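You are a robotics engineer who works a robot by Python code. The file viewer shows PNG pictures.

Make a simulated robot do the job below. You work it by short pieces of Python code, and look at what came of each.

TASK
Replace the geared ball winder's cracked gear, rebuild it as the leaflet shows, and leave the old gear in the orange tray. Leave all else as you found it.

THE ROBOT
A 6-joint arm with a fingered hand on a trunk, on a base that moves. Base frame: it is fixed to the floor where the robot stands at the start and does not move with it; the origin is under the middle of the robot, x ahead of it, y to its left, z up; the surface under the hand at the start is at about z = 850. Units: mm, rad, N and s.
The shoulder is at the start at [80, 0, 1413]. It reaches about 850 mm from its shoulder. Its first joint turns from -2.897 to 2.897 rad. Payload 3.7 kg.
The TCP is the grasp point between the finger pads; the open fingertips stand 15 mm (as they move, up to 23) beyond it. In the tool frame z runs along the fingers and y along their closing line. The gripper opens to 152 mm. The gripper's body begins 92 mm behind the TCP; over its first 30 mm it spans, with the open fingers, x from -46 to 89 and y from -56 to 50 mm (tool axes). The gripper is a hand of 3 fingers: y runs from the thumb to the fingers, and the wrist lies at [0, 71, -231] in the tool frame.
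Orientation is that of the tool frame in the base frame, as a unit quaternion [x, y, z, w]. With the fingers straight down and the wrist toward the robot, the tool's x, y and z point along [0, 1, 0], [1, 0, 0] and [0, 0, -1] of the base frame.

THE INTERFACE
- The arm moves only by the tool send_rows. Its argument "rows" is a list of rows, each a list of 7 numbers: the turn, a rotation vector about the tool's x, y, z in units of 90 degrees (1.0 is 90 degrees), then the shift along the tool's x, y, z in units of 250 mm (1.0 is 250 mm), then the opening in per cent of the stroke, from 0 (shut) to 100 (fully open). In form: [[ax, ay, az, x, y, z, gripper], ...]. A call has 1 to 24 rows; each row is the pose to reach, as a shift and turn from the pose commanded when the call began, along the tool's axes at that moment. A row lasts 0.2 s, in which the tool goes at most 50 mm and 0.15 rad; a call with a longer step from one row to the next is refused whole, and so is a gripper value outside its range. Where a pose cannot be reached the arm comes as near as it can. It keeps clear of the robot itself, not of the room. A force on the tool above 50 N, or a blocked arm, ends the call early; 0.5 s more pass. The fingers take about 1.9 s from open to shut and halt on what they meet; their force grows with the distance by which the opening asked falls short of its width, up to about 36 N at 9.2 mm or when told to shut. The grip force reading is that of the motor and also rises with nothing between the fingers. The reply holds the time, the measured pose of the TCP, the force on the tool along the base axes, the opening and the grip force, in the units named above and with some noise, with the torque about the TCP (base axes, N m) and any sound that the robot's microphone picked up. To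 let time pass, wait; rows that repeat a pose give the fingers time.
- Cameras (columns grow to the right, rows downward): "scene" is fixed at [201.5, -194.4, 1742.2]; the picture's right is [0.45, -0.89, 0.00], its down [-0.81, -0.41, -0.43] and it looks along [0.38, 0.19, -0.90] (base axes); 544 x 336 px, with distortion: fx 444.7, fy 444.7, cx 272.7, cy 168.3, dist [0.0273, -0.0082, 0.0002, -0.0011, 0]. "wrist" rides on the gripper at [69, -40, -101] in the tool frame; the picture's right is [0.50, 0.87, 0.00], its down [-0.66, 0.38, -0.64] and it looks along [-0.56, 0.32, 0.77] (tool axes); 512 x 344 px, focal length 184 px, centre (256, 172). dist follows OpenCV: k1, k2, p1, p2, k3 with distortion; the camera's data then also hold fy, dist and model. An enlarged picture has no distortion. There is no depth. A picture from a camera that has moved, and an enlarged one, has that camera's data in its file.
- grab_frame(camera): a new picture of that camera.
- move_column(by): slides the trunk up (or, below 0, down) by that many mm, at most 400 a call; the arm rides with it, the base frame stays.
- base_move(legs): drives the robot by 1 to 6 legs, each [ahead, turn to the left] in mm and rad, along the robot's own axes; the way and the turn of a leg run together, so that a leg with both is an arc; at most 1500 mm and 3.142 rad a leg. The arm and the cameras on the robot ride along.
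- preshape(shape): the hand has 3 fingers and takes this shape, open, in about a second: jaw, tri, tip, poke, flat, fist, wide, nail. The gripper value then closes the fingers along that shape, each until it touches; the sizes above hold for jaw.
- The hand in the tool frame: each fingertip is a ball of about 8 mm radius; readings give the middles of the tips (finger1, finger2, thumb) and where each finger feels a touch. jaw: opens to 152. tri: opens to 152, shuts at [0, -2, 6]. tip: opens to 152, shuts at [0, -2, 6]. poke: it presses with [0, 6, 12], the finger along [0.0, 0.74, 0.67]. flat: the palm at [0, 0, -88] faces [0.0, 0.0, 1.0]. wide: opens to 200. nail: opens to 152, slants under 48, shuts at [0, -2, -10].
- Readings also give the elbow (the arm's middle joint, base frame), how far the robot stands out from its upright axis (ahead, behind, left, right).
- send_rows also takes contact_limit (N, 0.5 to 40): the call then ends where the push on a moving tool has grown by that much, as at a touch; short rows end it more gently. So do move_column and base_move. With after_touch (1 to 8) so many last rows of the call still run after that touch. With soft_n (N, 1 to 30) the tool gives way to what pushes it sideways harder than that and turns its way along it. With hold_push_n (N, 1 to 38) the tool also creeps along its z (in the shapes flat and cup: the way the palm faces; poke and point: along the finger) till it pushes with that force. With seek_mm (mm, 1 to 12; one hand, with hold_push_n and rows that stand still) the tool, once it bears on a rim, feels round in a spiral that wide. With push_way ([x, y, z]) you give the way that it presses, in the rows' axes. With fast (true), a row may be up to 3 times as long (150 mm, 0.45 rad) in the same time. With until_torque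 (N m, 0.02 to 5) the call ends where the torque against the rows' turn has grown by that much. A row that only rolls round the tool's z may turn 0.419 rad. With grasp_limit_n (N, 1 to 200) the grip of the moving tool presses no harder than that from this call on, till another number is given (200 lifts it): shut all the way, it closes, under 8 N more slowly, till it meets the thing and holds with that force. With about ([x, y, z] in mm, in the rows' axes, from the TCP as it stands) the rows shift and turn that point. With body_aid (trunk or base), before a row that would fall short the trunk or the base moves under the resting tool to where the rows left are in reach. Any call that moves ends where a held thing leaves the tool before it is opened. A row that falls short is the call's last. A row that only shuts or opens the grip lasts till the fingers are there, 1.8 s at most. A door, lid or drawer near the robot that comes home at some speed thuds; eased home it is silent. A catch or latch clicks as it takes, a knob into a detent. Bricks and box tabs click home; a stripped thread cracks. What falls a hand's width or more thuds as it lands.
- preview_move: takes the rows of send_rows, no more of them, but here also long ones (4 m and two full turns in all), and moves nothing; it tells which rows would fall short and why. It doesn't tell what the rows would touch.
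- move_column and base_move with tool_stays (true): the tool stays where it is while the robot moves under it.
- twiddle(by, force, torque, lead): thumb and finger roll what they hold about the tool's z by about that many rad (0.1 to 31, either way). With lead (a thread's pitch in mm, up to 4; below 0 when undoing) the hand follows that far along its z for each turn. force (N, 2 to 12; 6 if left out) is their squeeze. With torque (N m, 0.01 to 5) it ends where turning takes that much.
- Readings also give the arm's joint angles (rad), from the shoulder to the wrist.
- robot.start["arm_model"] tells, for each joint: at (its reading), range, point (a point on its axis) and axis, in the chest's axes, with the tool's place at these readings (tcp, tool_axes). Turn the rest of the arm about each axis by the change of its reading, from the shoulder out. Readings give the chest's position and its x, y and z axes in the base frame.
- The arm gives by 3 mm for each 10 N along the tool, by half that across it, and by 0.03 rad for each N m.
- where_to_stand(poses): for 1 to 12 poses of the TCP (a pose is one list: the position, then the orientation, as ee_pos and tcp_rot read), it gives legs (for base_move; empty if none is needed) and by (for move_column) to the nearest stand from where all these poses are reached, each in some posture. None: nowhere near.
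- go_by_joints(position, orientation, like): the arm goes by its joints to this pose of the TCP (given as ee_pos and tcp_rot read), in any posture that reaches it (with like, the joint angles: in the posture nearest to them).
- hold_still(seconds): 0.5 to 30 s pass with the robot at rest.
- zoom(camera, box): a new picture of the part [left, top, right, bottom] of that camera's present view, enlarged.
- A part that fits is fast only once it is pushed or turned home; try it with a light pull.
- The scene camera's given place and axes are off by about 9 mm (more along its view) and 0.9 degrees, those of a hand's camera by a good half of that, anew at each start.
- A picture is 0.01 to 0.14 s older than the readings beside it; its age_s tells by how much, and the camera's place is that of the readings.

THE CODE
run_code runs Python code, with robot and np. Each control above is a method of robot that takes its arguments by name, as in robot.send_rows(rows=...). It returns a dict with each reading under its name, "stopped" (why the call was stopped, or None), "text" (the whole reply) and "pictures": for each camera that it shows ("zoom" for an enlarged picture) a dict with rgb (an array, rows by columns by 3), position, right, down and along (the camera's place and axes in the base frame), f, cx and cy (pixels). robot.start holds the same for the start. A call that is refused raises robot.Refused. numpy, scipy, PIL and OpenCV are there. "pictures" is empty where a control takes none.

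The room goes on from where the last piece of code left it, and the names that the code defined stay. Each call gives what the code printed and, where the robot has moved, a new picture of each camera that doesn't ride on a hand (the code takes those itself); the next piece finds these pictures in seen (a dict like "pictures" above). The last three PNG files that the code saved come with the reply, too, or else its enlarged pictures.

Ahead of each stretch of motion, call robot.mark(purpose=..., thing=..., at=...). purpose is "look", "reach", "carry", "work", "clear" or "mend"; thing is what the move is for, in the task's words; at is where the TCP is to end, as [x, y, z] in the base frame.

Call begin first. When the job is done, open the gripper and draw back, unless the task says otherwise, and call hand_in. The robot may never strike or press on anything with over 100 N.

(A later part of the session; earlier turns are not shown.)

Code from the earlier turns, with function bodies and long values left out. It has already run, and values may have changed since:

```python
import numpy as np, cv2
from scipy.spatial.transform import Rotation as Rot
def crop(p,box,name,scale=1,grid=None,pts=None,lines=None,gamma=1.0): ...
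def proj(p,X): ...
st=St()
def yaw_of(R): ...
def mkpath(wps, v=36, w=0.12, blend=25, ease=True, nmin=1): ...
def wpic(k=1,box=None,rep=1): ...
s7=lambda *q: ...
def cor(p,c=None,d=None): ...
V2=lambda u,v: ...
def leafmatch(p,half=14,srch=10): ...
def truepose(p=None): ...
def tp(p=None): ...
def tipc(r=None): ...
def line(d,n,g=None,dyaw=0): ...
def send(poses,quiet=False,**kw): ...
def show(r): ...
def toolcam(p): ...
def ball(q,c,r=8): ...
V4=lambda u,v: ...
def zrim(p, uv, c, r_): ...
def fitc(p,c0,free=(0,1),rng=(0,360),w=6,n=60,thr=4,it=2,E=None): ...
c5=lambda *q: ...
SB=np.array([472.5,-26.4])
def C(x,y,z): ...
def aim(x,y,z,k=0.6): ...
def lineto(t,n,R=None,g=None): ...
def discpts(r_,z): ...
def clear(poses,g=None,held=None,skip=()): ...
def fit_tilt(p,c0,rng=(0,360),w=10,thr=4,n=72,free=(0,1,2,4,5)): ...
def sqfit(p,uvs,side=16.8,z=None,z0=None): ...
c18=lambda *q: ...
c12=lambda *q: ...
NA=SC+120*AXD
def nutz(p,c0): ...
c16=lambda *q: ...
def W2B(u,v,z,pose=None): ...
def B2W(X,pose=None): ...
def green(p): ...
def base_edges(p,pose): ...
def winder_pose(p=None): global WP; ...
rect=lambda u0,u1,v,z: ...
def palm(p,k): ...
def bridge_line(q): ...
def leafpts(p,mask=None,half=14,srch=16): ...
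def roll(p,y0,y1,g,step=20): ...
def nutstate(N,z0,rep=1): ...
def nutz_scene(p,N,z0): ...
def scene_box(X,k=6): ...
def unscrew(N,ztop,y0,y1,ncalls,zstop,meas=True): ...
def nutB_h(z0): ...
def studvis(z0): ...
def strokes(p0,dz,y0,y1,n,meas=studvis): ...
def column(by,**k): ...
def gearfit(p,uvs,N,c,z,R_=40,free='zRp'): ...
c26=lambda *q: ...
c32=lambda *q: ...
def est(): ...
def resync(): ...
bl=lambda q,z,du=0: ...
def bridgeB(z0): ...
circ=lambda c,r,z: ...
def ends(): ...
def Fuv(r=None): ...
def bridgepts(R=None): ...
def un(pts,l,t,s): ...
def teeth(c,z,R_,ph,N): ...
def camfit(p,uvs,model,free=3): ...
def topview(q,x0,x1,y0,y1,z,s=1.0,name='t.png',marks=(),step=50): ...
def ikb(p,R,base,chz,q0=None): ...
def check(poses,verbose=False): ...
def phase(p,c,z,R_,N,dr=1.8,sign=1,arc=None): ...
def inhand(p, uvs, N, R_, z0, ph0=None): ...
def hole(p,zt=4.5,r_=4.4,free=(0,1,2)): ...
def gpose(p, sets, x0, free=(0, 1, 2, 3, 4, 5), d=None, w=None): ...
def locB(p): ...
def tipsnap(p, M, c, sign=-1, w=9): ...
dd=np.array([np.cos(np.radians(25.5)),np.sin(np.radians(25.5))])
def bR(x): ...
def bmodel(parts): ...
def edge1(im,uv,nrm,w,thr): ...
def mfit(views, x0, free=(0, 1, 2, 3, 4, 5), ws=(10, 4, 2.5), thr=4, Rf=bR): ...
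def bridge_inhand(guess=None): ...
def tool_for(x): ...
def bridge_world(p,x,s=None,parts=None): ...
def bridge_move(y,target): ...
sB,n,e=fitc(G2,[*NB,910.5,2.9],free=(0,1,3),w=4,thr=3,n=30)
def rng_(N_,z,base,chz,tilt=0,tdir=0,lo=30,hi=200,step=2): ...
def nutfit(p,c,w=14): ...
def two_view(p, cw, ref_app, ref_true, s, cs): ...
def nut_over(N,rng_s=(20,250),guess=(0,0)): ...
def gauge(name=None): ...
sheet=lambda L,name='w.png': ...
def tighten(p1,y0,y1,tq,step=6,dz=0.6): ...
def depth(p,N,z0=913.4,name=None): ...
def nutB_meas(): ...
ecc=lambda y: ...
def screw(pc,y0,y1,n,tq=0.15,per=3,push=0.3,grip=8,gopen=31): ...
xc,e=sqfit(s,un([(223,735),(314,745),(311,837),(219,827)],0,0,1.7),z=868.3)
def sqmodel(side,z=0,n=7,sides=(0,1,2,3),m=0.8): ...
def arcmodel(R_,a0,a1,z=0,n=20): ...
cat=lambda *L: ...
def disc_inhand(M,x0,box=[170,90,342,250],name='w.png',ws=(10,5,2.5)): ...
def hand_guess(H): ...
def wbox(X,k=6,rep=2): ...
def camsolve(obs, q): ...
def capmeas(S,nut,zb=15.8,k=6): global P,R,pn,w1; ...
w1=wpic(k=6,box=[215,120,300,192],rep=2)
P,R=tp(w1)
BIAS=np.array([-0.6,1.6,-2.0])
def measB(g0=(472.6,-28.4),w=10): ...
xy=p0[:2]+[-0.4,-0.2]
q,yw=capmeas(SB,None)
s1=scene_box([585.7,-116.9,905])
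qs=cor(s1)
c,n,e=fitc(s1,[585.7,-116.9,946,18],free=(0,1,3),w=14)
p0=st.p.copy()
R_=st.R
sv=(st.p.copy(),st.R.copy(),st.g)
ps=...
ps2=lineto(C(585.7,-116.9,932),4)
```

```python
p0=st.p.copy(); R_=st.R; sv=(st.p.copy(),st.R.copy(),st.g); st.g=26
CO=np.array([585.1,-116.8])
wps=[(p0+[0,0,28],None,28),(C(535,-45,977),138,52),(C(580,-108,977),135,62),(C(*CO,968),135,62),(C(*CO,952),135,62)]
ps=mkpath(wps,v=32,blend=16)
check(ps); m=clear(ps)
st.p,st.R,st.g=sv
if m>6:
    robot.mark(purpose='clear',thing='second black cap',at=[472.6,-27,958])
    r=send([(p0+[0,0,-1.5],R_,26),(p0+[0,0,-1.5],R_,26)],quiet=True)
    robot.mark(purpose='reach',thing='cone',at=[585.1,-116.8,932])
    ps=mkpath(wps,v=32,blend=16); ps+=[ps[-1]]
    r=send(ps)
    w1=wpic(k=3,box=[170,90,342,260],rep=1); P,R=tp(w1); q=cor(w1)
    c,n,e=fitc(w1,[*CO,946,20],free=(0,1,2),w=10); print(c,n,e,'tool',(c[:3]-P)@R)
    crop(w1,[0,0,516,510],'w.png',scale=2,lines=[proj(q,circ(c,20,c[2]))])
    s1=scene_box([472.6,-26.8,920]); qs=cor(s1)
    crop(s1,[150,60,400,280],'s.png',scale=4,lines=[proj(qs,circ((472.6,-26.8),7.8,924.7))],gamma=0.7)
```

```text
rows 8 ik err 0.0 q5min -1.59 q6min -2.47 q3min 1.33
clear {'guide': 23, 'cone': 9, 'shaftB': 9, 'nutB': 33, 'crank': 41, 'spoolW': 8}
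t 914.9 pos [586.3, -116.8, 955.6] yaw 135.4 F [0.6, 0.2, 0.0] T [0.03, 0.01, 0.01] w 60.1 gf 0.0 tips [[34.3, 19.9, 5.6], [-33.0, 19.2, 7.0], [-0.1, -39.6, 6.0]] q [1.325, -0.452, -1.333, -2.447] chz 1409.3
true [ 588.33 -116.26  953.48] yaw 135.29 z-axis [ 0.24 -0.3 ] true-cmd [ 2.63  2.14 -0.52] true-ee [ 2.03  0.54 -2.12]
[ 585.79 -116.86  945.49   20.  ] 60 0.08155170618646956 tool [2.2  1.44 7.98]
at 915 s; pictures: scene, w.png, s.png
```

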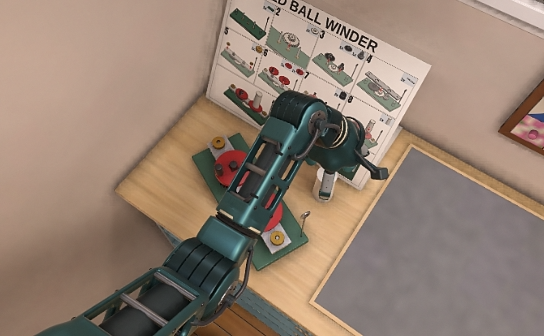

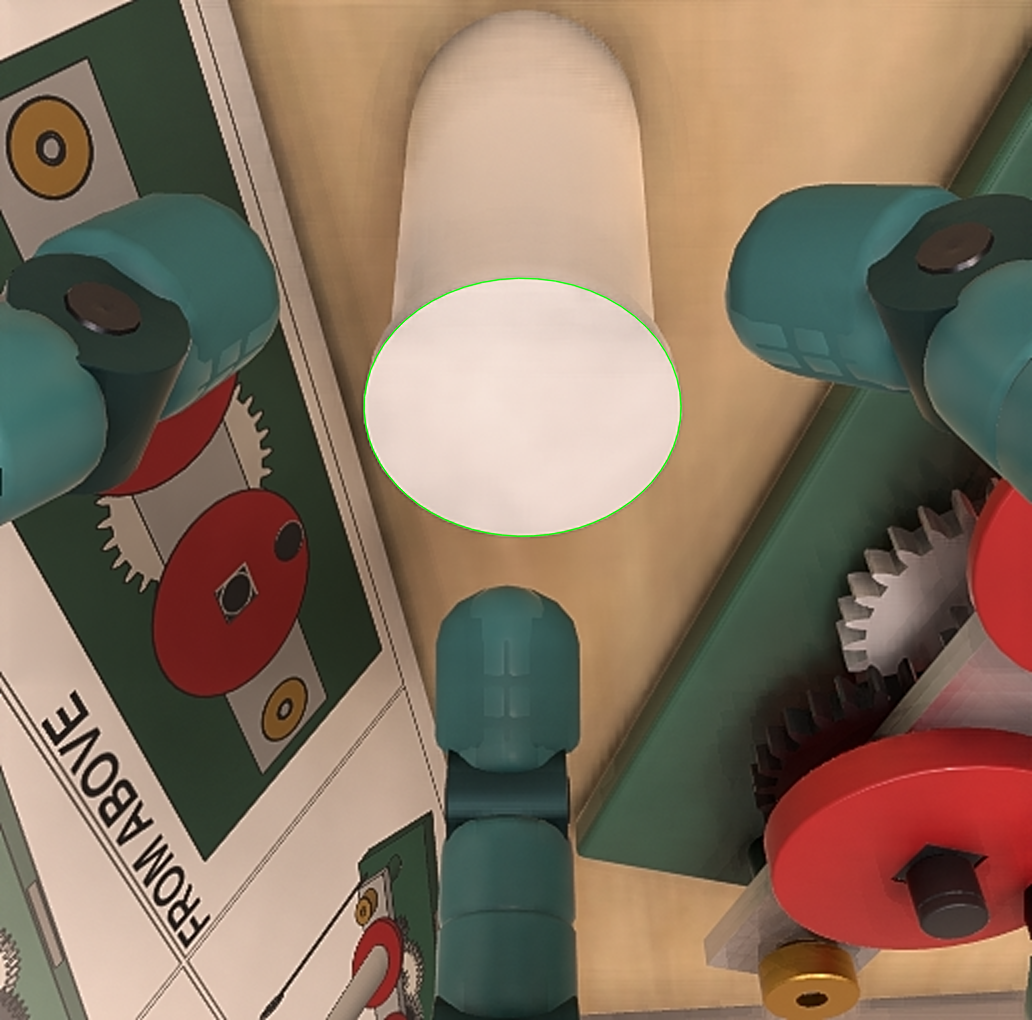

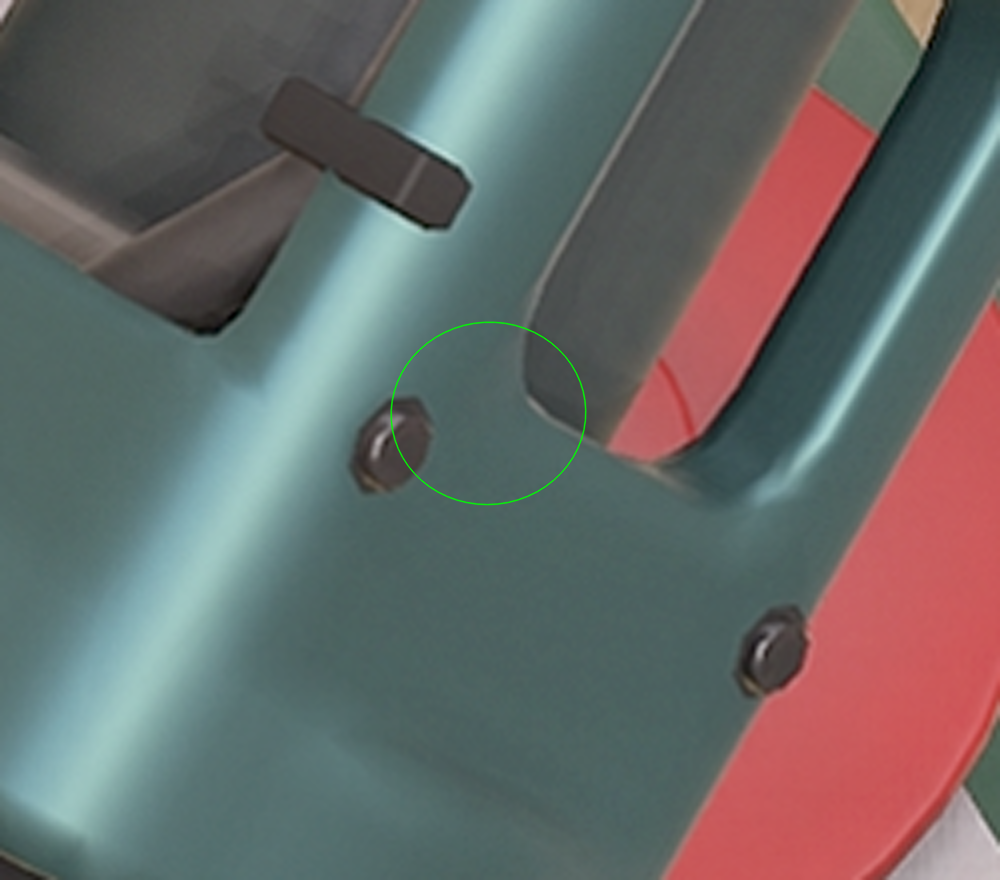

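```python
t=st.p+[-1.8,-0.5,-20.5]
ps=lineto(t+[0,0,3],3)+[(t,st.R,52),(t,st.R,50)]
r=send(ps,contact_limit=3)
w1=wpic(k=3,box=[170,70,342,260],rep=1); P,R=tp(w1); q=cor(w1)
c,n,e=fitc(w1,[585.5,-116.8,945.6,20],free=(0,1,2),w=12); print(c,n,e,'tool',(c[:3]-P)@R); print(tipc())
cb,n,e=fitc(w1,[c[0],c[1],c[2]-95.3,21.5],free=(0,1),rng=(200,310),w=8); print(cb,n,e,'tool',(cb[:3]-P)@R)
crop(w1,[0,0,516,570],'w.png',scale=1.8,lines=[proj(q,circ(c,20,c[2])),proj(q,circ(cb,cb[3],cb[2]))])
```

```text
t 916.5 pos [582.6, -119.2, 934.7] yaw 135.4 F [0.5, -0.2, -0.2] T [-0.05, -0.02, 0.03] w 50.9 gf 0.0 tips [[28.6, 16.8, 5.7], [-28.4, 15.6, 5.4], [0.7, -34.3, 6.1]] q [1.286, -0.457, -1.276, -2.423] chz 1409.3
true [ 583.64 -117.92  932.18] yaw 135.33 z-axis [ 0.38 -0.34] true-cmd [-0.26  0.98 -1.32] true-ee [ 1.04  1.28 -2.52]
[ 584.76 -117.17  945.05   20.  ] 60 0.10106456044289175 tool [ -1.33  -0.4  -12.87]
(array([ 0.46, -1.  ]), np.float64(25.297231649329262))
[ 585.35 -115.82  849.75   21.5 ] 18 0.5492546539108925 tool [-2.65  0.99 82.42]
at 917 s; pictures: scene, w.png
```

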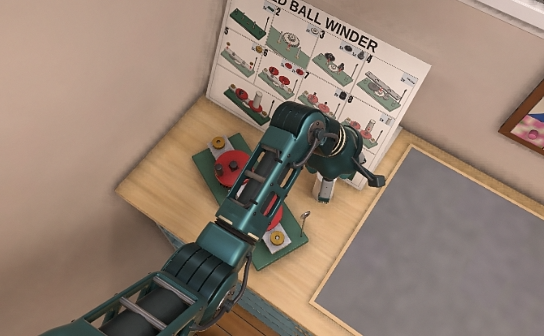

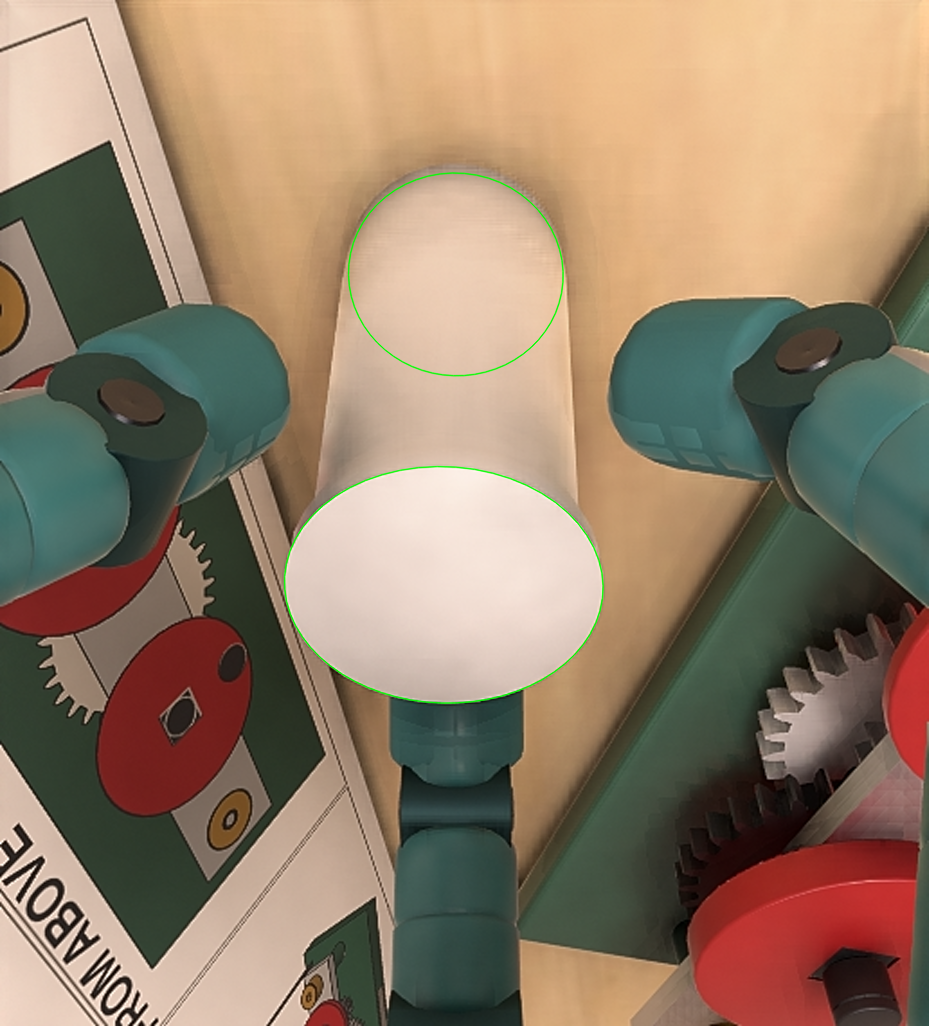

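```python
t=st.p+[0.7,0.4,0]
r=send([(t,st.R,44),(t,st.R,0),(t,st.R,0),(t,st.R,0)],grasp_limit_n=7)
def conemeas(gt=None,k=4):
    global w1,P,R,q,ct,cbt
    w1=wpic(k=k,box=[190,60,322,230],rep=2); P,R=tp(w1); q=cor(w1); yw=yaw_of(R)
    ct,n,e=fitc(w1,[*(P+R@(gt if gt is not None else [-0.5,0,-12.5])),20],free=(0,1,2),w=12); print('top',ct,n,e,'tool',(ct[:3]-P)@R)
    cbt,n,e=fitc(w1,[ct[0],ct[1],ct[2]-95.3,21.5],free=(0,1),rng=(yw+35,yw+205),w=9,thr=3); print('bottom',cbt,n,e,'tool',(cbt[:3]-P)@R)
    crop(w1,[0,0,528,680],'w.png',scale=1.5,lines=[proj(q,circ(ct,20,ct[2])),proj(q,circ(cbt,cbt[3],cbt[2]))])
conemeas(); wcone0=w1; print(tipc())
```

```text
t 918.1 pos [582.8, -118.8, 933.9] yaw 135.4 F [0.2, 0.1, -0.4] T [0.0, 0.02, 0.01] w 40.5 gf 7.0 tips [[23.5, 13.1, 5.2], [-21.7, 13.3, 5.7], [0.2, -26.9, 5.2]] q [1.281, -0.459, -1.276, -2.421] chz 1409.3
   | mean force: [-0.3, -0.13, 0.44]
   | touch: [[16.5, 10.8, 5.1], [-16.4, 9.0, 4.3], [0.4, -20.5, 5.4]]
true [ 584.65 -117.76  932.24] yaw 135.43 z-axis [ 0.25 -0.33] true-cmd [ 0.05  0.74 -1.26] true-ee [ 1.85  1.04 -1.66]
top [ 584.64 -120.14  945.83   20.  ] 60 0.45015156504050524 tool [  1.71  -1.76 -13.58]
bottom [ 584.84 -117.76  850.53   21.5 ] 28 0.6067930420399026 tool [-0.23  0.45 81.7 ]
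(array([ 0.84, -0.49]), np.float64(18.42138954972081))
at 918 s; pictures: scene, w.png
```

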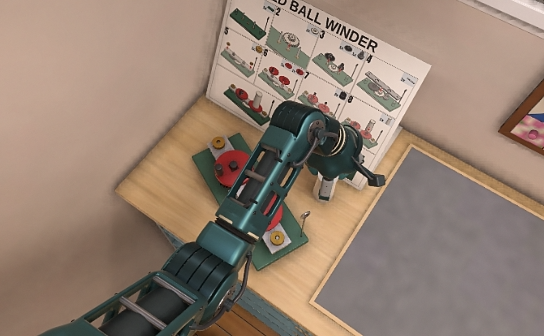

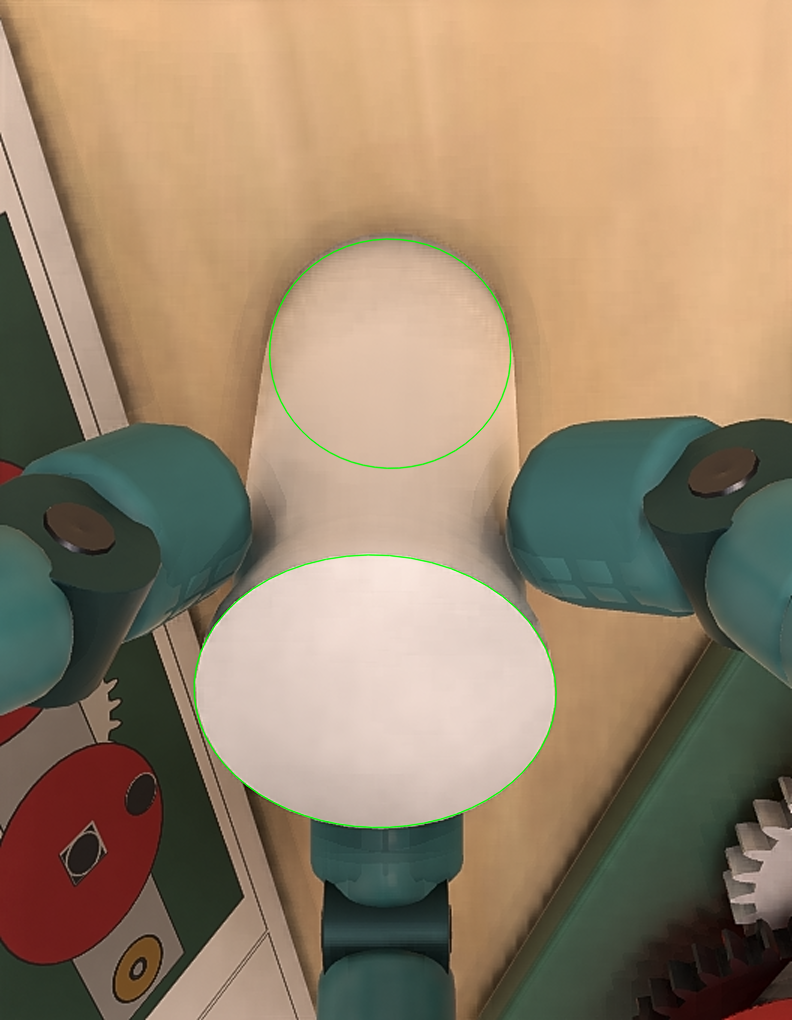

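```python
heldc=np.array([[rr*np.cos(t),rr*np.sin(t),z] for t in np.linspace(0,6.28,16) for z,rr in ((82,22),(50,21),(20,20))])
wps=[(st.p+[0,0,40],None,0),(C(560,-96,1020),137,0),(C(480,-33,1024),140,0),(C(472.7,-27,1019),140,0),(C(472.7,-27,1004),140,0)]
ps=mkpath(wps,v=28,blend=14)
check(ps); clear(ps,g=40,held=heldc,skip=('cone',))
for p_ in ps: print(p_[0]+BIAS)
```

```text
rows 10 ik err 0.0 q5min -1.78 q6min -2.57 q3min 1.30
clear {'leaflet': 23, 'guide': 34, 'shaftB': 14, 'nutB': 33, 'crank': 45, 'spoolW': 11}
[ 584.   -116.9   942.24]
[ 583.25 -116.25  966.12]
[ 574.99 -109.06  989.7 ]
[ 563.64  -99.21 1011.65]
[ 546.28  -85.19 1020.69]
[ 525.19  -68.59 1021.74]
[ 504.11  -51.99 1022.79]
[ 483.25  -35.51 1022.73]
[ 472.78  -27.07 1011.99]
[ 472.7  -27.  1004. ]
at 918 s; pictures: none, as the robot has not moved
```

```python
robot.mark(purpose='carry',thing='cone',at=[472.7,-27,988])
BIAS=np.array([-0.6,1.6,-1.2])
wps=[(st.p+[0,0,40],None,0),(C(560,-96,1020),137,0),(C(480,-33,1024),140,0),(C(472.7,-27,1019),140,0),(C(472.7,-27,1011),140,0)]
ps=[(st.p+[0,0,2],st.R,0)]+mkpath(wps,v=26,blend=14); ps+=[ps[-1]]
r=send(ps,grasp_limit_n=14)
conemeas()
s1=scene_box([472.6,-26.8,925]); qs=cor(s1)
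crop(s1,[0,0,544,336],'s.png',scale=2,gamma=0.8)
```

```text
t 920.8 pos [471.6, -27.0, 1009.5] yaw 140.2 F [0.3, 0.4, -0.1] T [0.01, 0.03, 0.02] w 39.9 gf 13.9 tips [[22.6, 12.9, 4.6], [-20.4, 12.6, 5.0], [0.0, -26.1, 4.1]] q [1.993, -0.522, -1.754, -2.532] chz 1409.3
   | touch: [[17.7, 10.3, 4.5], [-16.8, 9.4, 4.8], [-0.5, -20.6, 4.5]]
true [ 473.42  -26.87 1011.45] yaw 140.14 z-axis [ 0.24 -0.44] true-cmd [ 0.12  1.73 -0.75] true-ee [1.82 0.13 1.95]
top [ 473.85  -29.29 1025.5    20.  ] 60 0.6685760319090186 tool [  1.63  -1.99 -14.02]
bottom [473.49 -27.4  930.2   21.5 ] 28 0.289652465113317 tool [ 0.1   0.27 81.26]
at 921 s; pictures: scene, w.png, s.png
```

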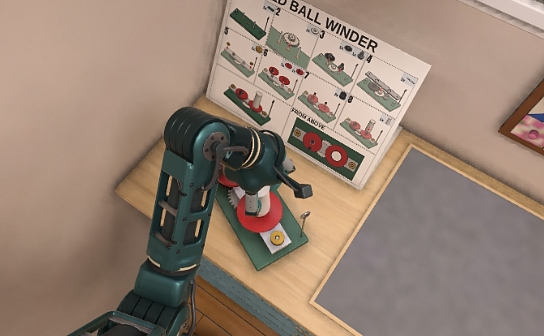

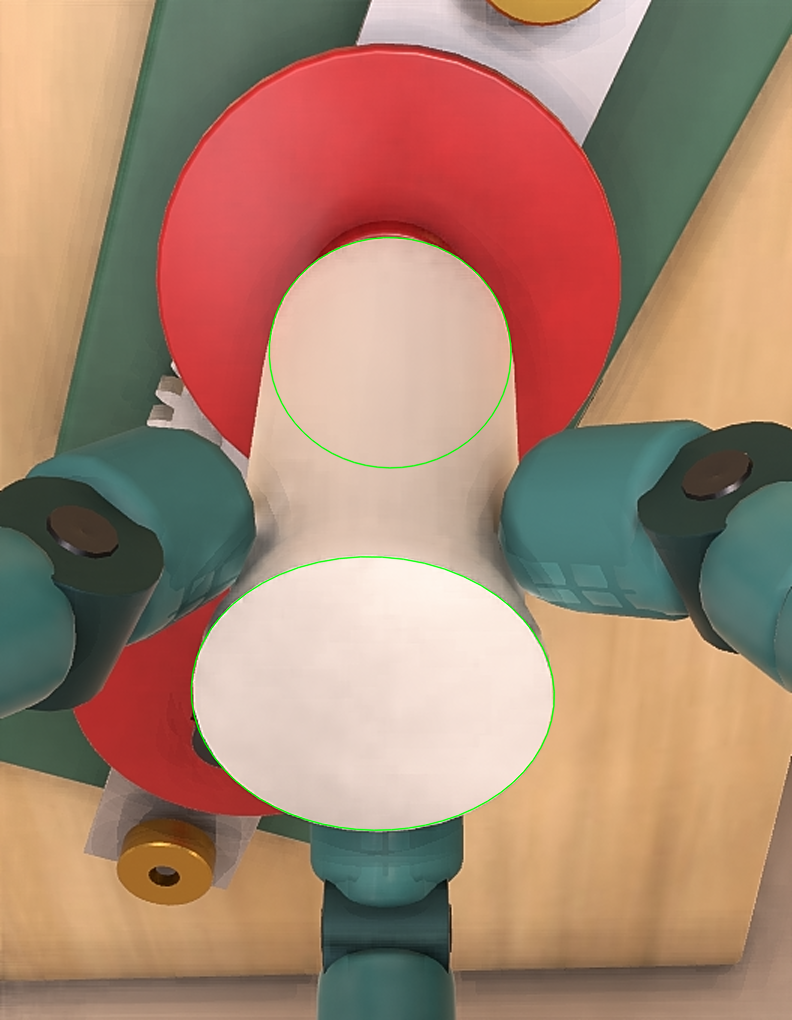

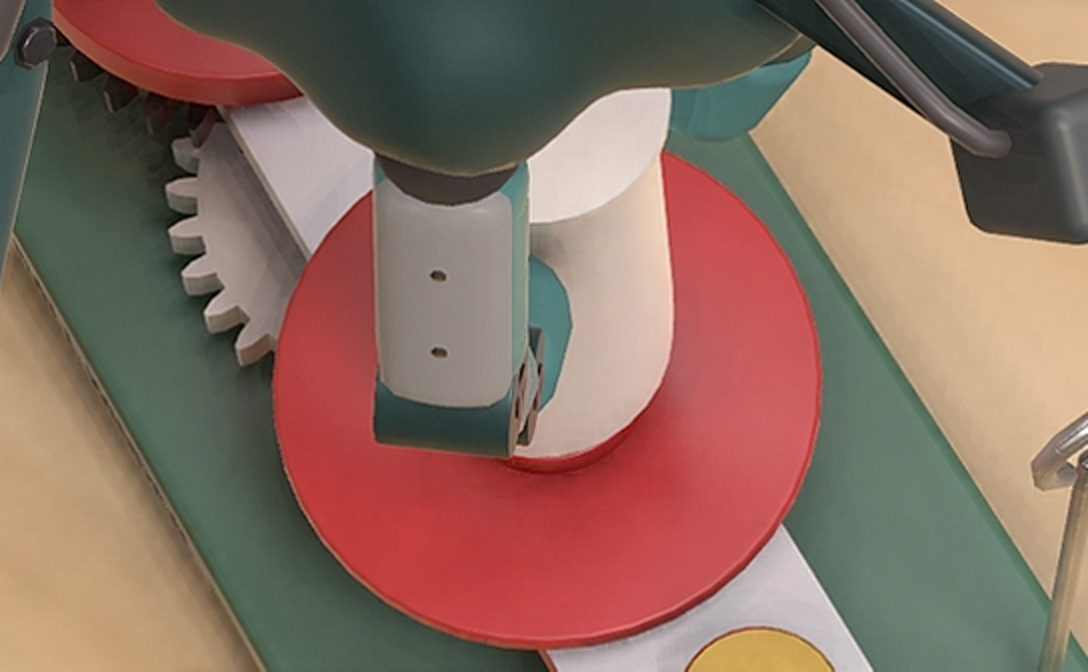

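```python
def conefit(verbose=True):
    global s1,qs,xc,dd
    pn=wbox([*NA[:2],913.3]); pb=wbox([*sB[:2],913.3])
    cn,n,e=fitc(pn,[NA[0],NA[1]-1.2,913.3,4.35],free=(0,1),w=12); 
    cb,n2,e2=fitc(pb,[sB[0]+0.5,sB[1]-0.5,913.3,4.35],free=(0,1),w=12); print('nuts',cn,n,e,cb,n2,e2)
    dd,res=camsolve([(cn,NA),(cb,sB)],q); print('d',dd,res,'TCP',P+dd)
    yw=yaw_of(R)
    wd=dict(w1); wd.pop('_R',None); wd['position']=w1['position']+dd
    cd,n,e=fitc(wd,[472.6,-26.8,904.6,44],free=(0,1,3),rng=(yw+20,yw+220),w=10); print('disc wrist',cd,n,e)
    cs,n,e=fitc(s1,[472.6,-26.8,904.6,44],free=(0,1,3),rng=[(200,350),(110,170)],w=8); print('disc scene',cs,n,e)
    top=arcmodel(20,0,354,z=95.3,n=60); bot=arcmodel(21.5,yw+35,yw+205,z=0,n=40); bots=arcmodel(21.5,205,290,z=0,n=30); tops=arcmodel(20,210,300,z=95.3,n=20)
    x0=np.r_[cbt[:3]+dd,0,0,0]; ax=(ct[:3]-cbt[:3])/95.3; x0[4]=np.degrees(ax[0]); x0[5]=-np.degrees(ax[1])
    xc,n,e=mfit([(w1,*cat(top,bot),dd)],x0,free=(0,1,2,4,5),ws=(5,3,2)); print('wrist only',xc,n,e)
    xc2,n,e=mfit([(w1,*cat(top,bot),dd),(s1,*cat(bots,tops),None)],xc,free=(0,1,2,4,5),ws=(7,4,2)); print('both',xc2,n,e)
    cb2,n,e=fitc(s1,[xc[0],xc[1],xc[2],21.5],free=(0,1),rng=(205,290),w=7); print('scene bottom',cb2,n,e)
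    qs=cor(s1); Rm=bR(xc)
    crop(s1,[120,20,440,336],'s.png',scale=3,gamma=0.8,lines=[proj(qs,circ((0,0),21.5,0)@Rm.T+xc[:3]),proj(qs,circ((0,0),20,95.3)@Rm.T+xc[:3]),proj(qs,circ(cs,cs[3],904.6))])
    return xc
conefit()
```

```text
nuts [566.35 120.38 913.3    4.35] 60 0.03797162448700272 [437.65 -83.94 913.3    4.35] 24 0.9177876713102169
d [-1.06  0.39 -1.17] [ 0.32 -0.2  -0.32  0.2 ] TCP [ 472.36  -26.48 1010.28]
disc wrist [472.89 -27.8  904.6   44.8 ] 33 0.29614885168840405
disc scene [472.13 -26.98 904.6   44.99] 35 0.3700395610686725
wrist only [472.48 -26.74 928.45   0.     0.26   1.03] 99 0.21
both [472.49 -26.7  928.37   0.     0.26   0.99] 127 0.22
scene bottom [471.79 -25.99 928.45  21.5 ] 14 0.1678558689707536
at 921 s; pictures: s.png
```

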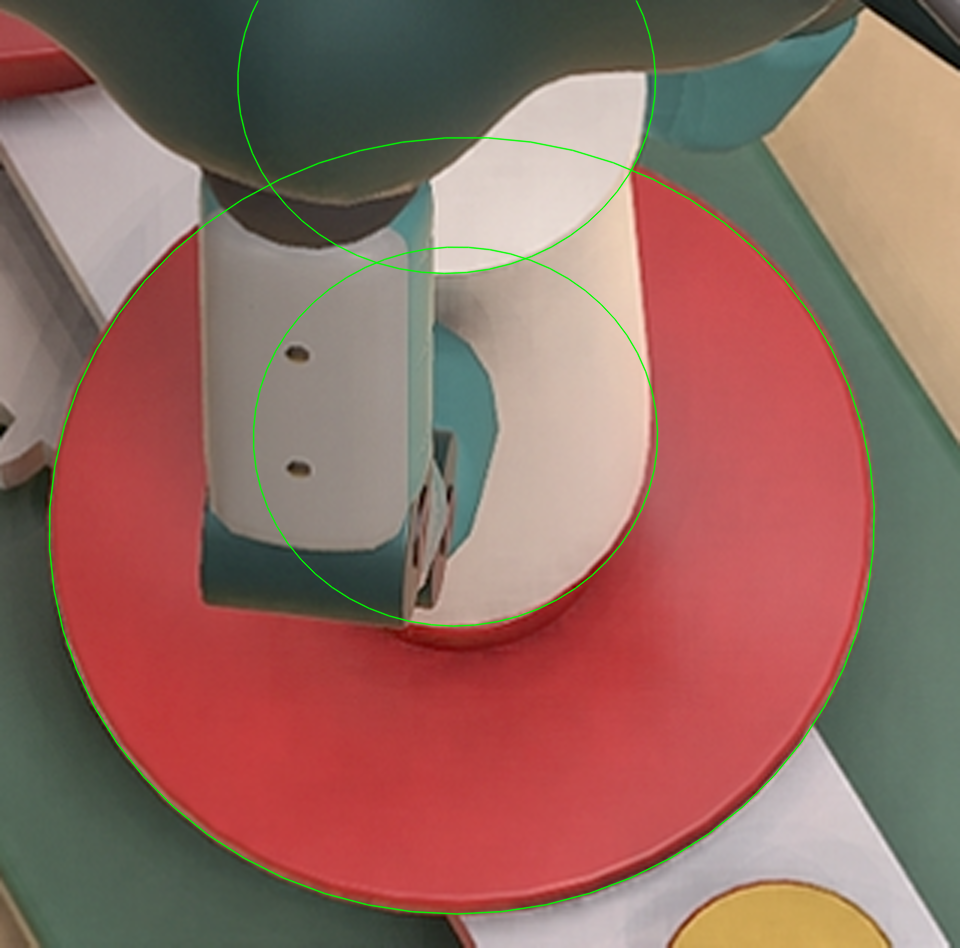

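```python
Rn=Rot.from_euler('xy',[-1.0,-0.25],degrees=True).as_matrix()@st.R
t=st.p+[-0.1,0.5,-13.3]
ps=lineto(t,3,R=Rn,g=0); ps+=[ps[-1]]
r=send(ps,contact_limit=2.5)
conemeas(gt=[1.6,-2,-14]); s1=scene_box([472.6,-26.8,925]); conefit()
```

```text
t 921.7 pos [471.3, -24.7, 997.2] yaw 140.1 F [-0.8, -0.5, -0.4] T [-0.02, -0.02, -0.01] w 39.9 gf 13.8 tips [[22.6, 12.9, 4.6], [-20.4, 12.6, 5.0], [0.0, -26.1, 4.1]] q [1.967, -0.538, -1.709, -2.505] chz 1409.3
   | touch: [[16.9, 9.9, 5.2], [-16.9, 9.0, 5.2], [-0.2, -21.6, 4.8]]
true [471.76 -25.5  996.58] yaw 140.17 z-axis [ 0.5  -1.14] true-cmd [-1.44  2.6  -2.32] true-ee [ 0.46 -0.8  -0.62]
top [ 472.21  -27.45 1010.27   20.  ] 60 0.303023423648338 tool [  1.34  -1.86 -13.65]
bottom [472.22 -26.84 914.97  21.5 ] 28 0.17605672627575944 tool [-0.06  0.37 81.61]
nuts [562.51 116.77 913.3    4.35] 60 0.22457168057285232 [437.77 -84.15 913.3    4.35] 21 0.6786843243638849
d [-0.17 -0.28  2.88] [-0.34  0.21  0.34 -0.21] TCP [471.59 -25.78 999.45]
disc wrist [472.25 -26.82 904.6   45.27] 25 0.546798440018045
disc scene [472.14 -26.98 904.6   45.  ] 35 0.3465522945710102
wrist only [472.08 -27.04 917.66   0.    -0.     0.32] 99 0.21
both [472.09 -27.   917.61   0.    -0.     0.32] 110 0.21
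scene bottom [472.13 -25.92 917.66  21.5 ] 14 0.095502739826961
at 922 s; pictures: scene, w.png, s.png
```

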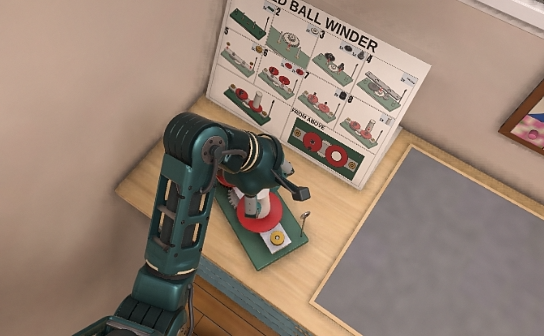

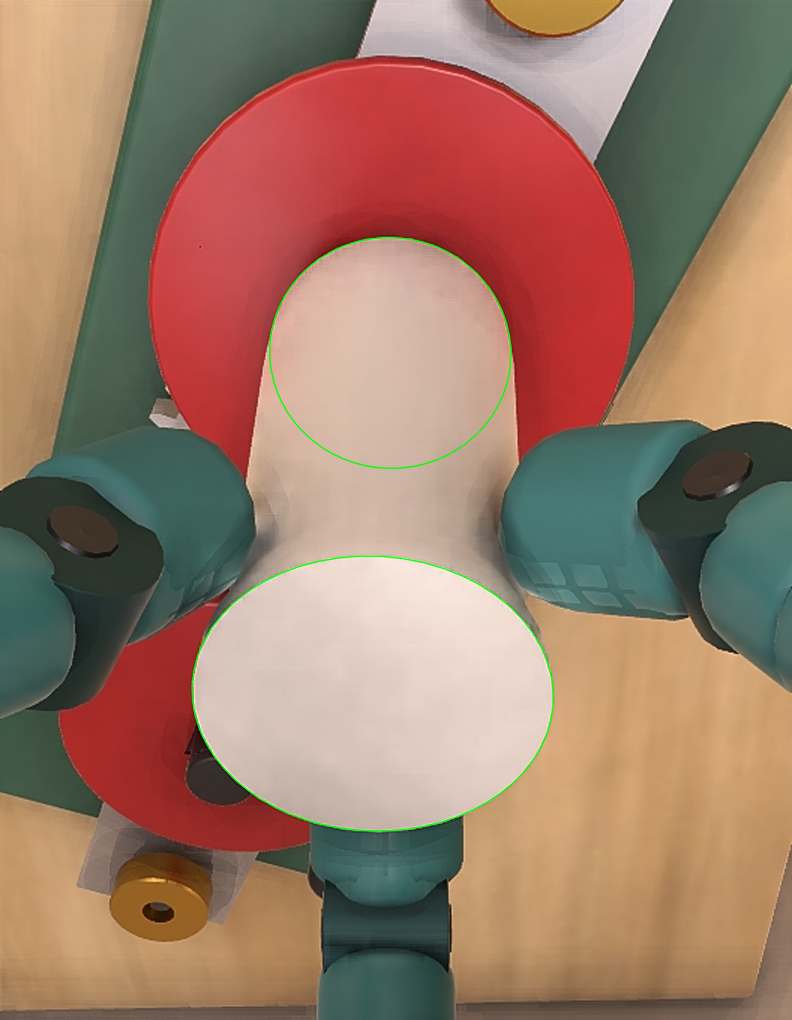

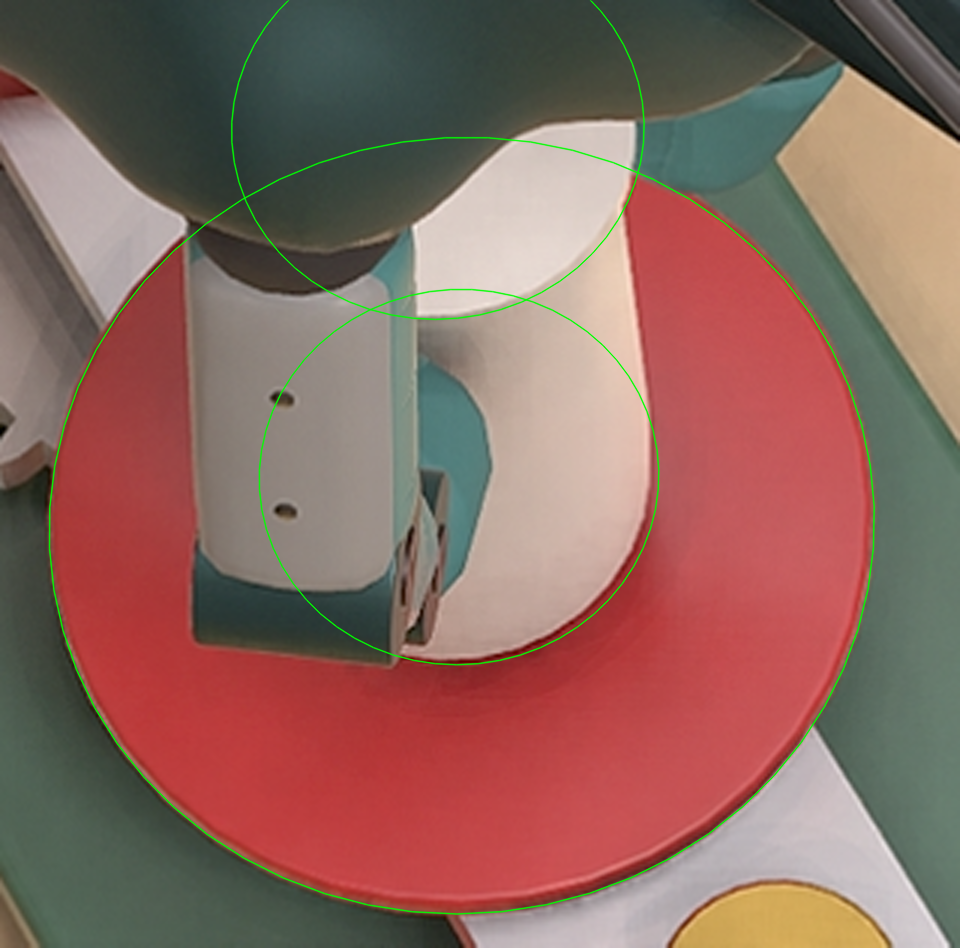

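```python
p0=st.p.copy()
ps=[(p0+[0.1,-0.4,-z],st.R,0) for z in (2,3.5,5,6.5,8,9.5,11,12)]
ps+=[ps[-1]]
r=send(ps,contact_limit=3.5)
conemeas(gt=[1.6,-2,-14]); s1=scene_box([472.6,-26.8,925]); qs=cor(s1)
crop(s1,[120,20,440,336],'s.png',scale=3,gamma=0.8,lines=[proj(qs,circ((472.3,-26.9),21.3,905.5))])
```

```text
t 923.1 pos [471.7, -26.1, 994.5] yaw 140.2 F [-0.4, 0.2, 0.9] T [0.0, -0.03, -0.01] w 40.3 gf 14.1 tips [[22.6, 12.9, 4.6], [-20.4, 12.6, 5.0], [0.0, -26.1, 4.1]] q [1.962, -0.534, -1.7, -2.503] chz 1409.3
   | touch: [[16.9, 8.9, 4.6], [-17.4, 9.4, 4.7], [-0.6, -21.1, 4.7]]
   | stopped in row 5: the force on the tool changed by as much as was asked; the commanded pose now lies on the row's line, as far along as the tool got
true [471.79 -25.38 993.76] yaw 140.13 z-axis [ 0.54 -1.23] true-cmd [-1.51  3.12 -0.74] true-ee [ 0.09  0.72 -0.74]
top [ 472.13  -27.24 1007.56   20.  ] 60 0.2713172734213198 tool [  1.35  -1.74 -13.75]
bottom [472.53 -26.91 912.26  21.5 ] 28 0.18928982924063095 tool [-0.15  0.17 81.52]
at 923 s; pictures: scene, w.png, s.png
```

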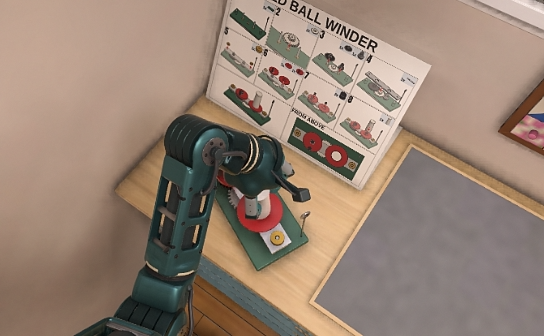

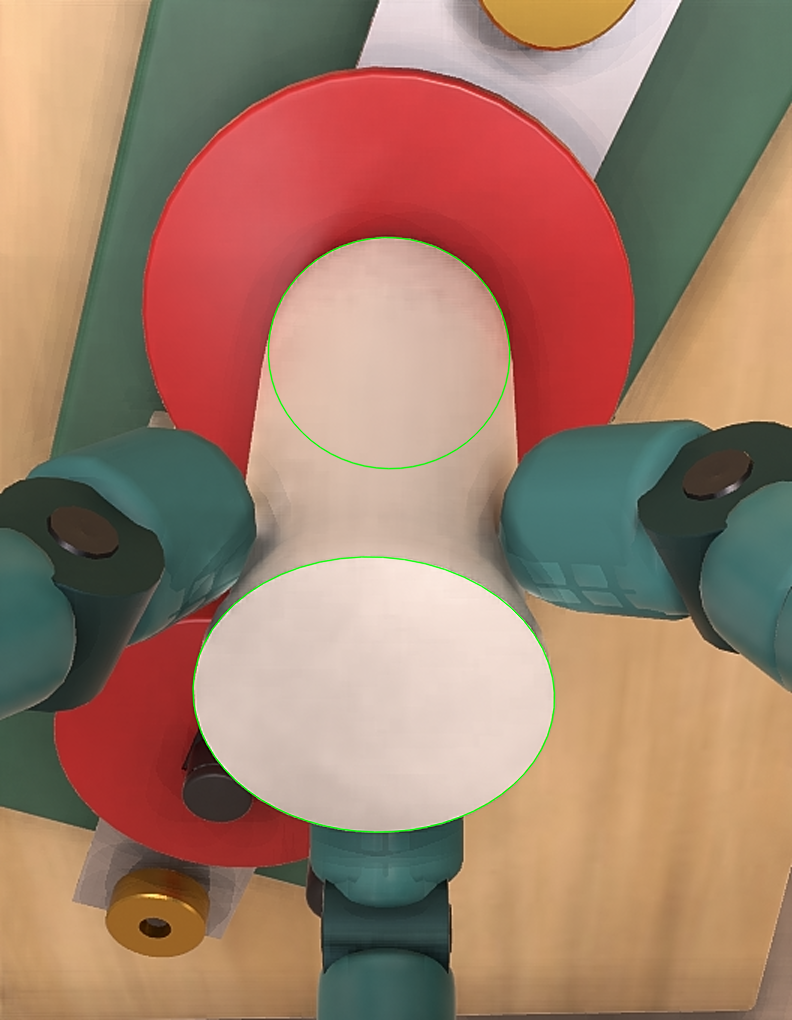

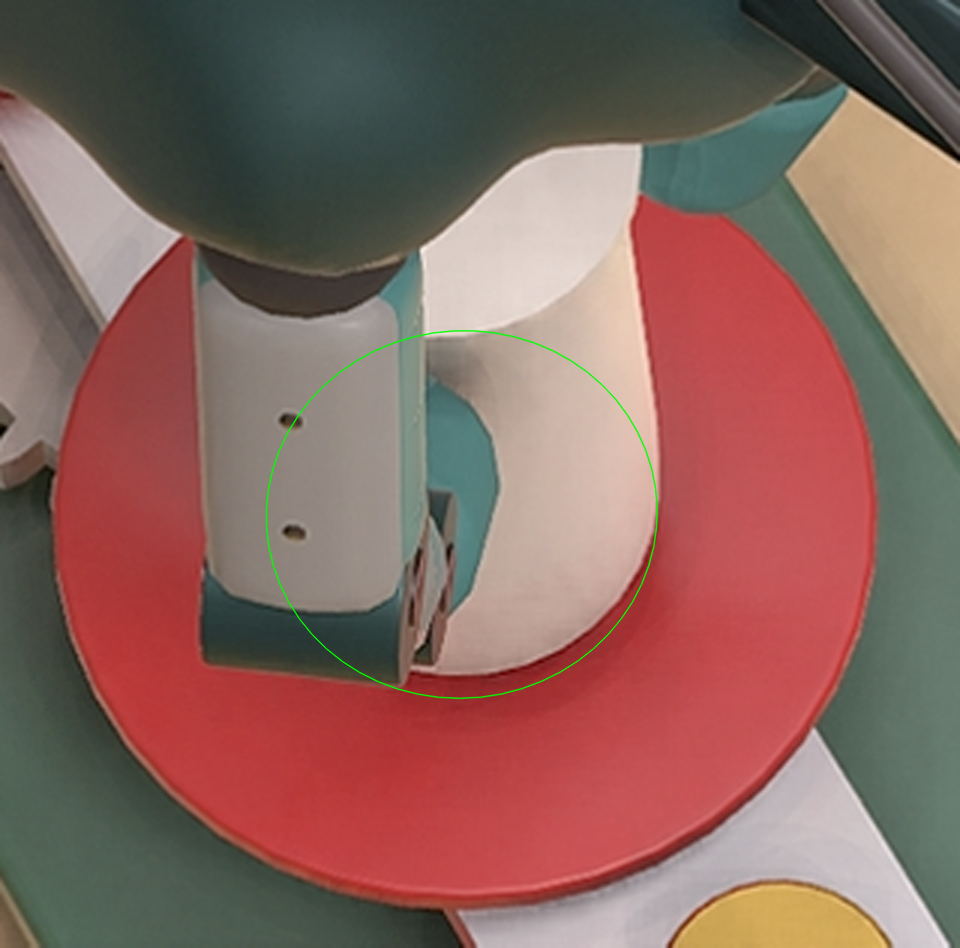

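```python
yw=yaw_of(R)
cd,n,e=fitc(w1,[472.6,-27.2,904.6,45],free=(0,1,2),rng=(yw+10,yw+230),w=10); print('disc wrist',cd,n,e)
top=arcmodel(20,0,354,z=95.3,n=60); bot=arcmodel(21.5,yw+35,yw+205,z=0,n=40)
xc,n,e=mfit([(w1,*cat(top,bot),None)],np.r_[cbt[:3],0,0,0],free=(0,1,2,4,5),ws=(5,3,2)); print('cone wrist',xc,n,e, 'cone-disc',xc[:3]-cd[:3])
cs,n,e=fitc(s1,[472.6,-26.8,904.6,45],free=(0,1),rng=[(200,350),(110,170)],w=8); print('disc scene',cs,n,e)
cb2,n,e=fitc(s1,[472.6,-26.8,912,21.3],free=(0,1),rng=(200,295),w=7); print('scene bottom',cb2,n,e)
```

```text
disc wrist [473.02 -26.99 902.99  45.  ] 34 0.3988454904569291
cone wrist [472.57 -26.85 912.13   0.    -0.26   0.17] 99 0.23 cone-disc [-0.45  0.15  9.14]
disc scene [472.74 -27.17 904.6   45.  ] 34 0.3152989533993963
scene bottom [472.63 -26.81 912.    21.3 ] 15 0.024923046873765183
at 923 s; pictures: none, as the robot has not moved
```

```python
robot.mark(purpose='work',thing='cone',at=[472.7,-26,987])
p0=st.p.copy()
ps=[(p0+[0.3,-0.1,-z],st.R,0) for z in (0.8,2,3.5,5,6.5,8,9.5,11)]
ps+=[ps[-1]]
r=send(ps,contact_limit=12,grasp_limit_n=26)
conemeas(gt=[1.6,-2,-14.5]); s1=scene_box([472.6,-26.8,925]); qs=cor(s1)
crop(s1,[120,20,440,336],'s.png',scale=3,gamma=0.8,lines=[proj(qs,circ((472.6,-27),21.3,905.5))])
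```

```text
t 925.2 pos [471.0, -26.1, 987.1] yaw 140.2 F [0.1, 0.3, 4.9] T [0.05, 0.02, -0.02] w 40.7 gf 26.3 tips [[20.9, 12.5, 3.9], [-20.8, 11.8, 2.9], [0.0, -26.1, 4.1]] q [1.944, -0.531, -1.672, -2.489] chz 1410.0
   | touch: [[16.9, 9.8, 3.9], [-16.8, 8.8, 5.1], [-0.2, -21.1, 3.5]]
true [472.68 -26.36 986.82] yaw 140.10 z-axis [ 0.8  -1.17] true-cmd [-0.92  2.24  3.32] true-ee [ 1.68 -0.26 -0.28]
top [ 473.12  -27.69 1001.15   20.  ] 60 0.13093459916618666 tool [  0.84  -1.53 -14.29]
bottom [473.2  -27.9  905.85  21.5 ] 28 0.22863829468869715 tool [ 0.31  0.55 80.99]
at 925 s; pictures: scene, w.png, s.png
```

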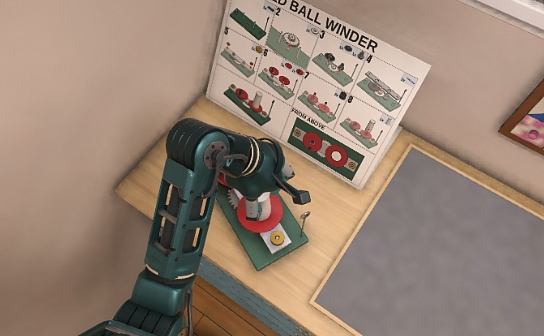

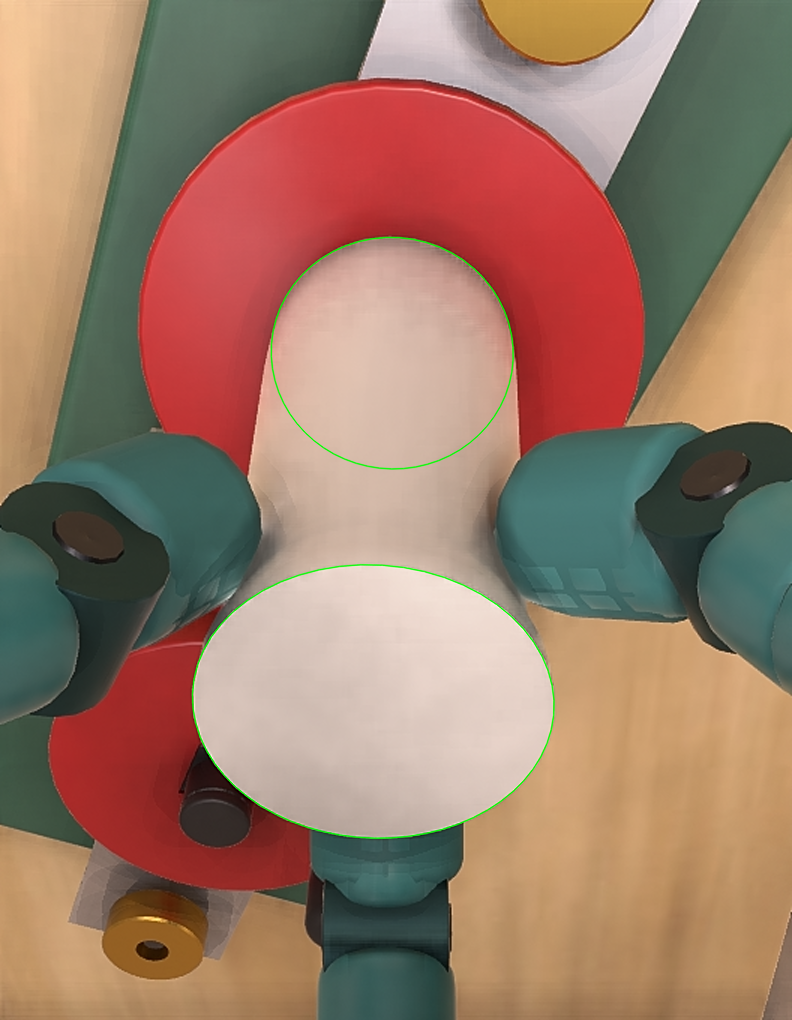

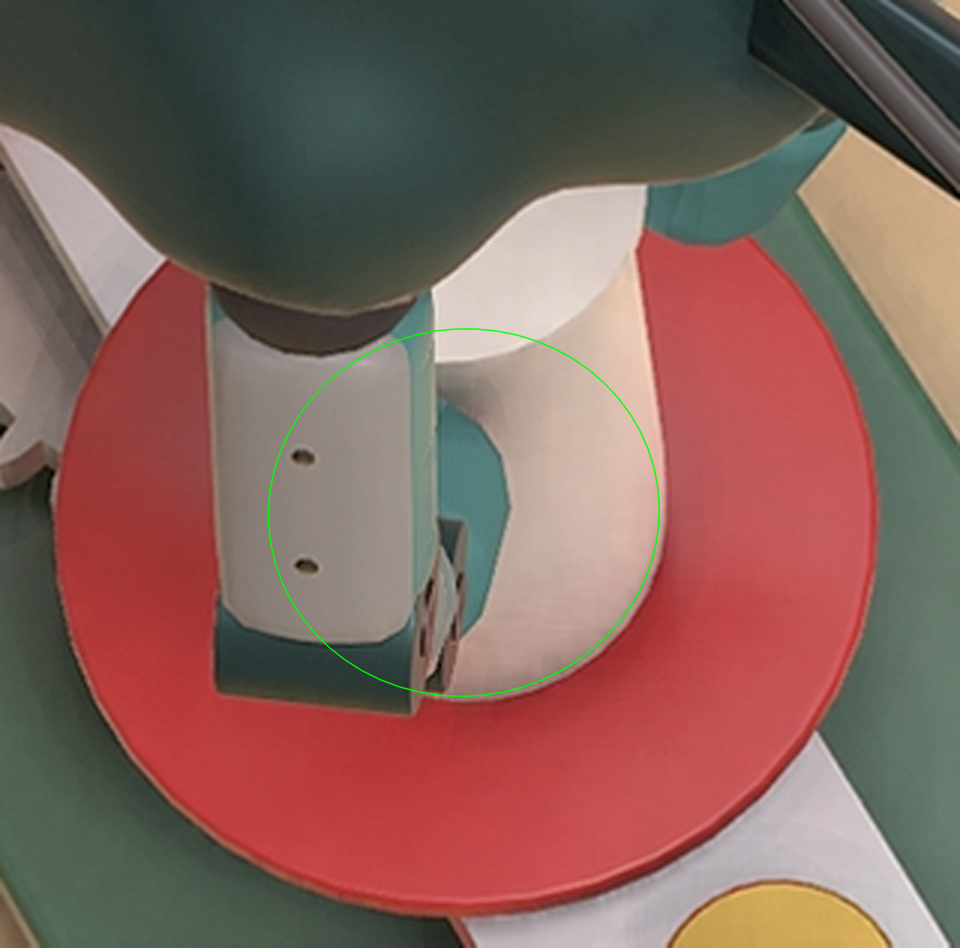

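```python
p0=st.p.copy()
ps=[(p0+[0,0,-z],st.R,0) for z in (1.2,2.4,3.6,4.8,6)]
ps+=[ps[-1]]
r=send(ps,contact_limit=13,grasp_limit_n=32)
conemeas(gt=[0.8,-1.5,-16]); s2=scene_box([472.6,-26.8,925]); qs=cor(s2)
crop(s2,[120,20,440,336],'s.png',scale=3,gamma=0.8,lines=[proj(qs,circ((472.6,-27),21.3,905.5))])
cd,n,e=fitc(w1,[472.6,-27.2,904.6,45],free=(0,1,2),rng=(yw+10,yw+230),w=10); print('disc wrist',cd,n,e,'top-disc',ct[:3]-cd[:3])
```

```text
t 926.6 pos [471.6, -27.6, 986.0] yaw 140.2 F [-1.0, -0.3, 13.8] T [0.01, 0.05, 0.02] w 41.0 gf 31.5 tips [[20.9, 12.5, 3.9], [-20.8, 11.8, 2.9], [0.5, -25.1, 3.4]] q [1.943, -0.531, -1.663, -2.484] chz 1409.6
   | touch: [[17.1, 10.3, 4.5], [-17.1, 10.1, 4.1], [-0.1, -21.5, 4.6]]
true [472.82 -27.69 986.14] yaw 140.11 z-axis [ 1.06 -1.13] true-cmd [-0.78  0.91  8.64] true-ee [ 1.22 -0.09  0.14]
top [ 473.21  -28.86 1001.02   20.  ] 60 0.11259999552764519 tool [  0.69  -1.45 -14.85]
bottom [473.15 -29.13 905.72  21.5 ] 28 0.2044821905389862 tool [ 0.63  0.97 80.42]
disc wrist [473.51 -28.84 903.68  45.  ] 34 0.40884890133479335 top-disc [-0.3  -0.02 97.34]
at 927 s; pictures: scene, w.png, s.png
```

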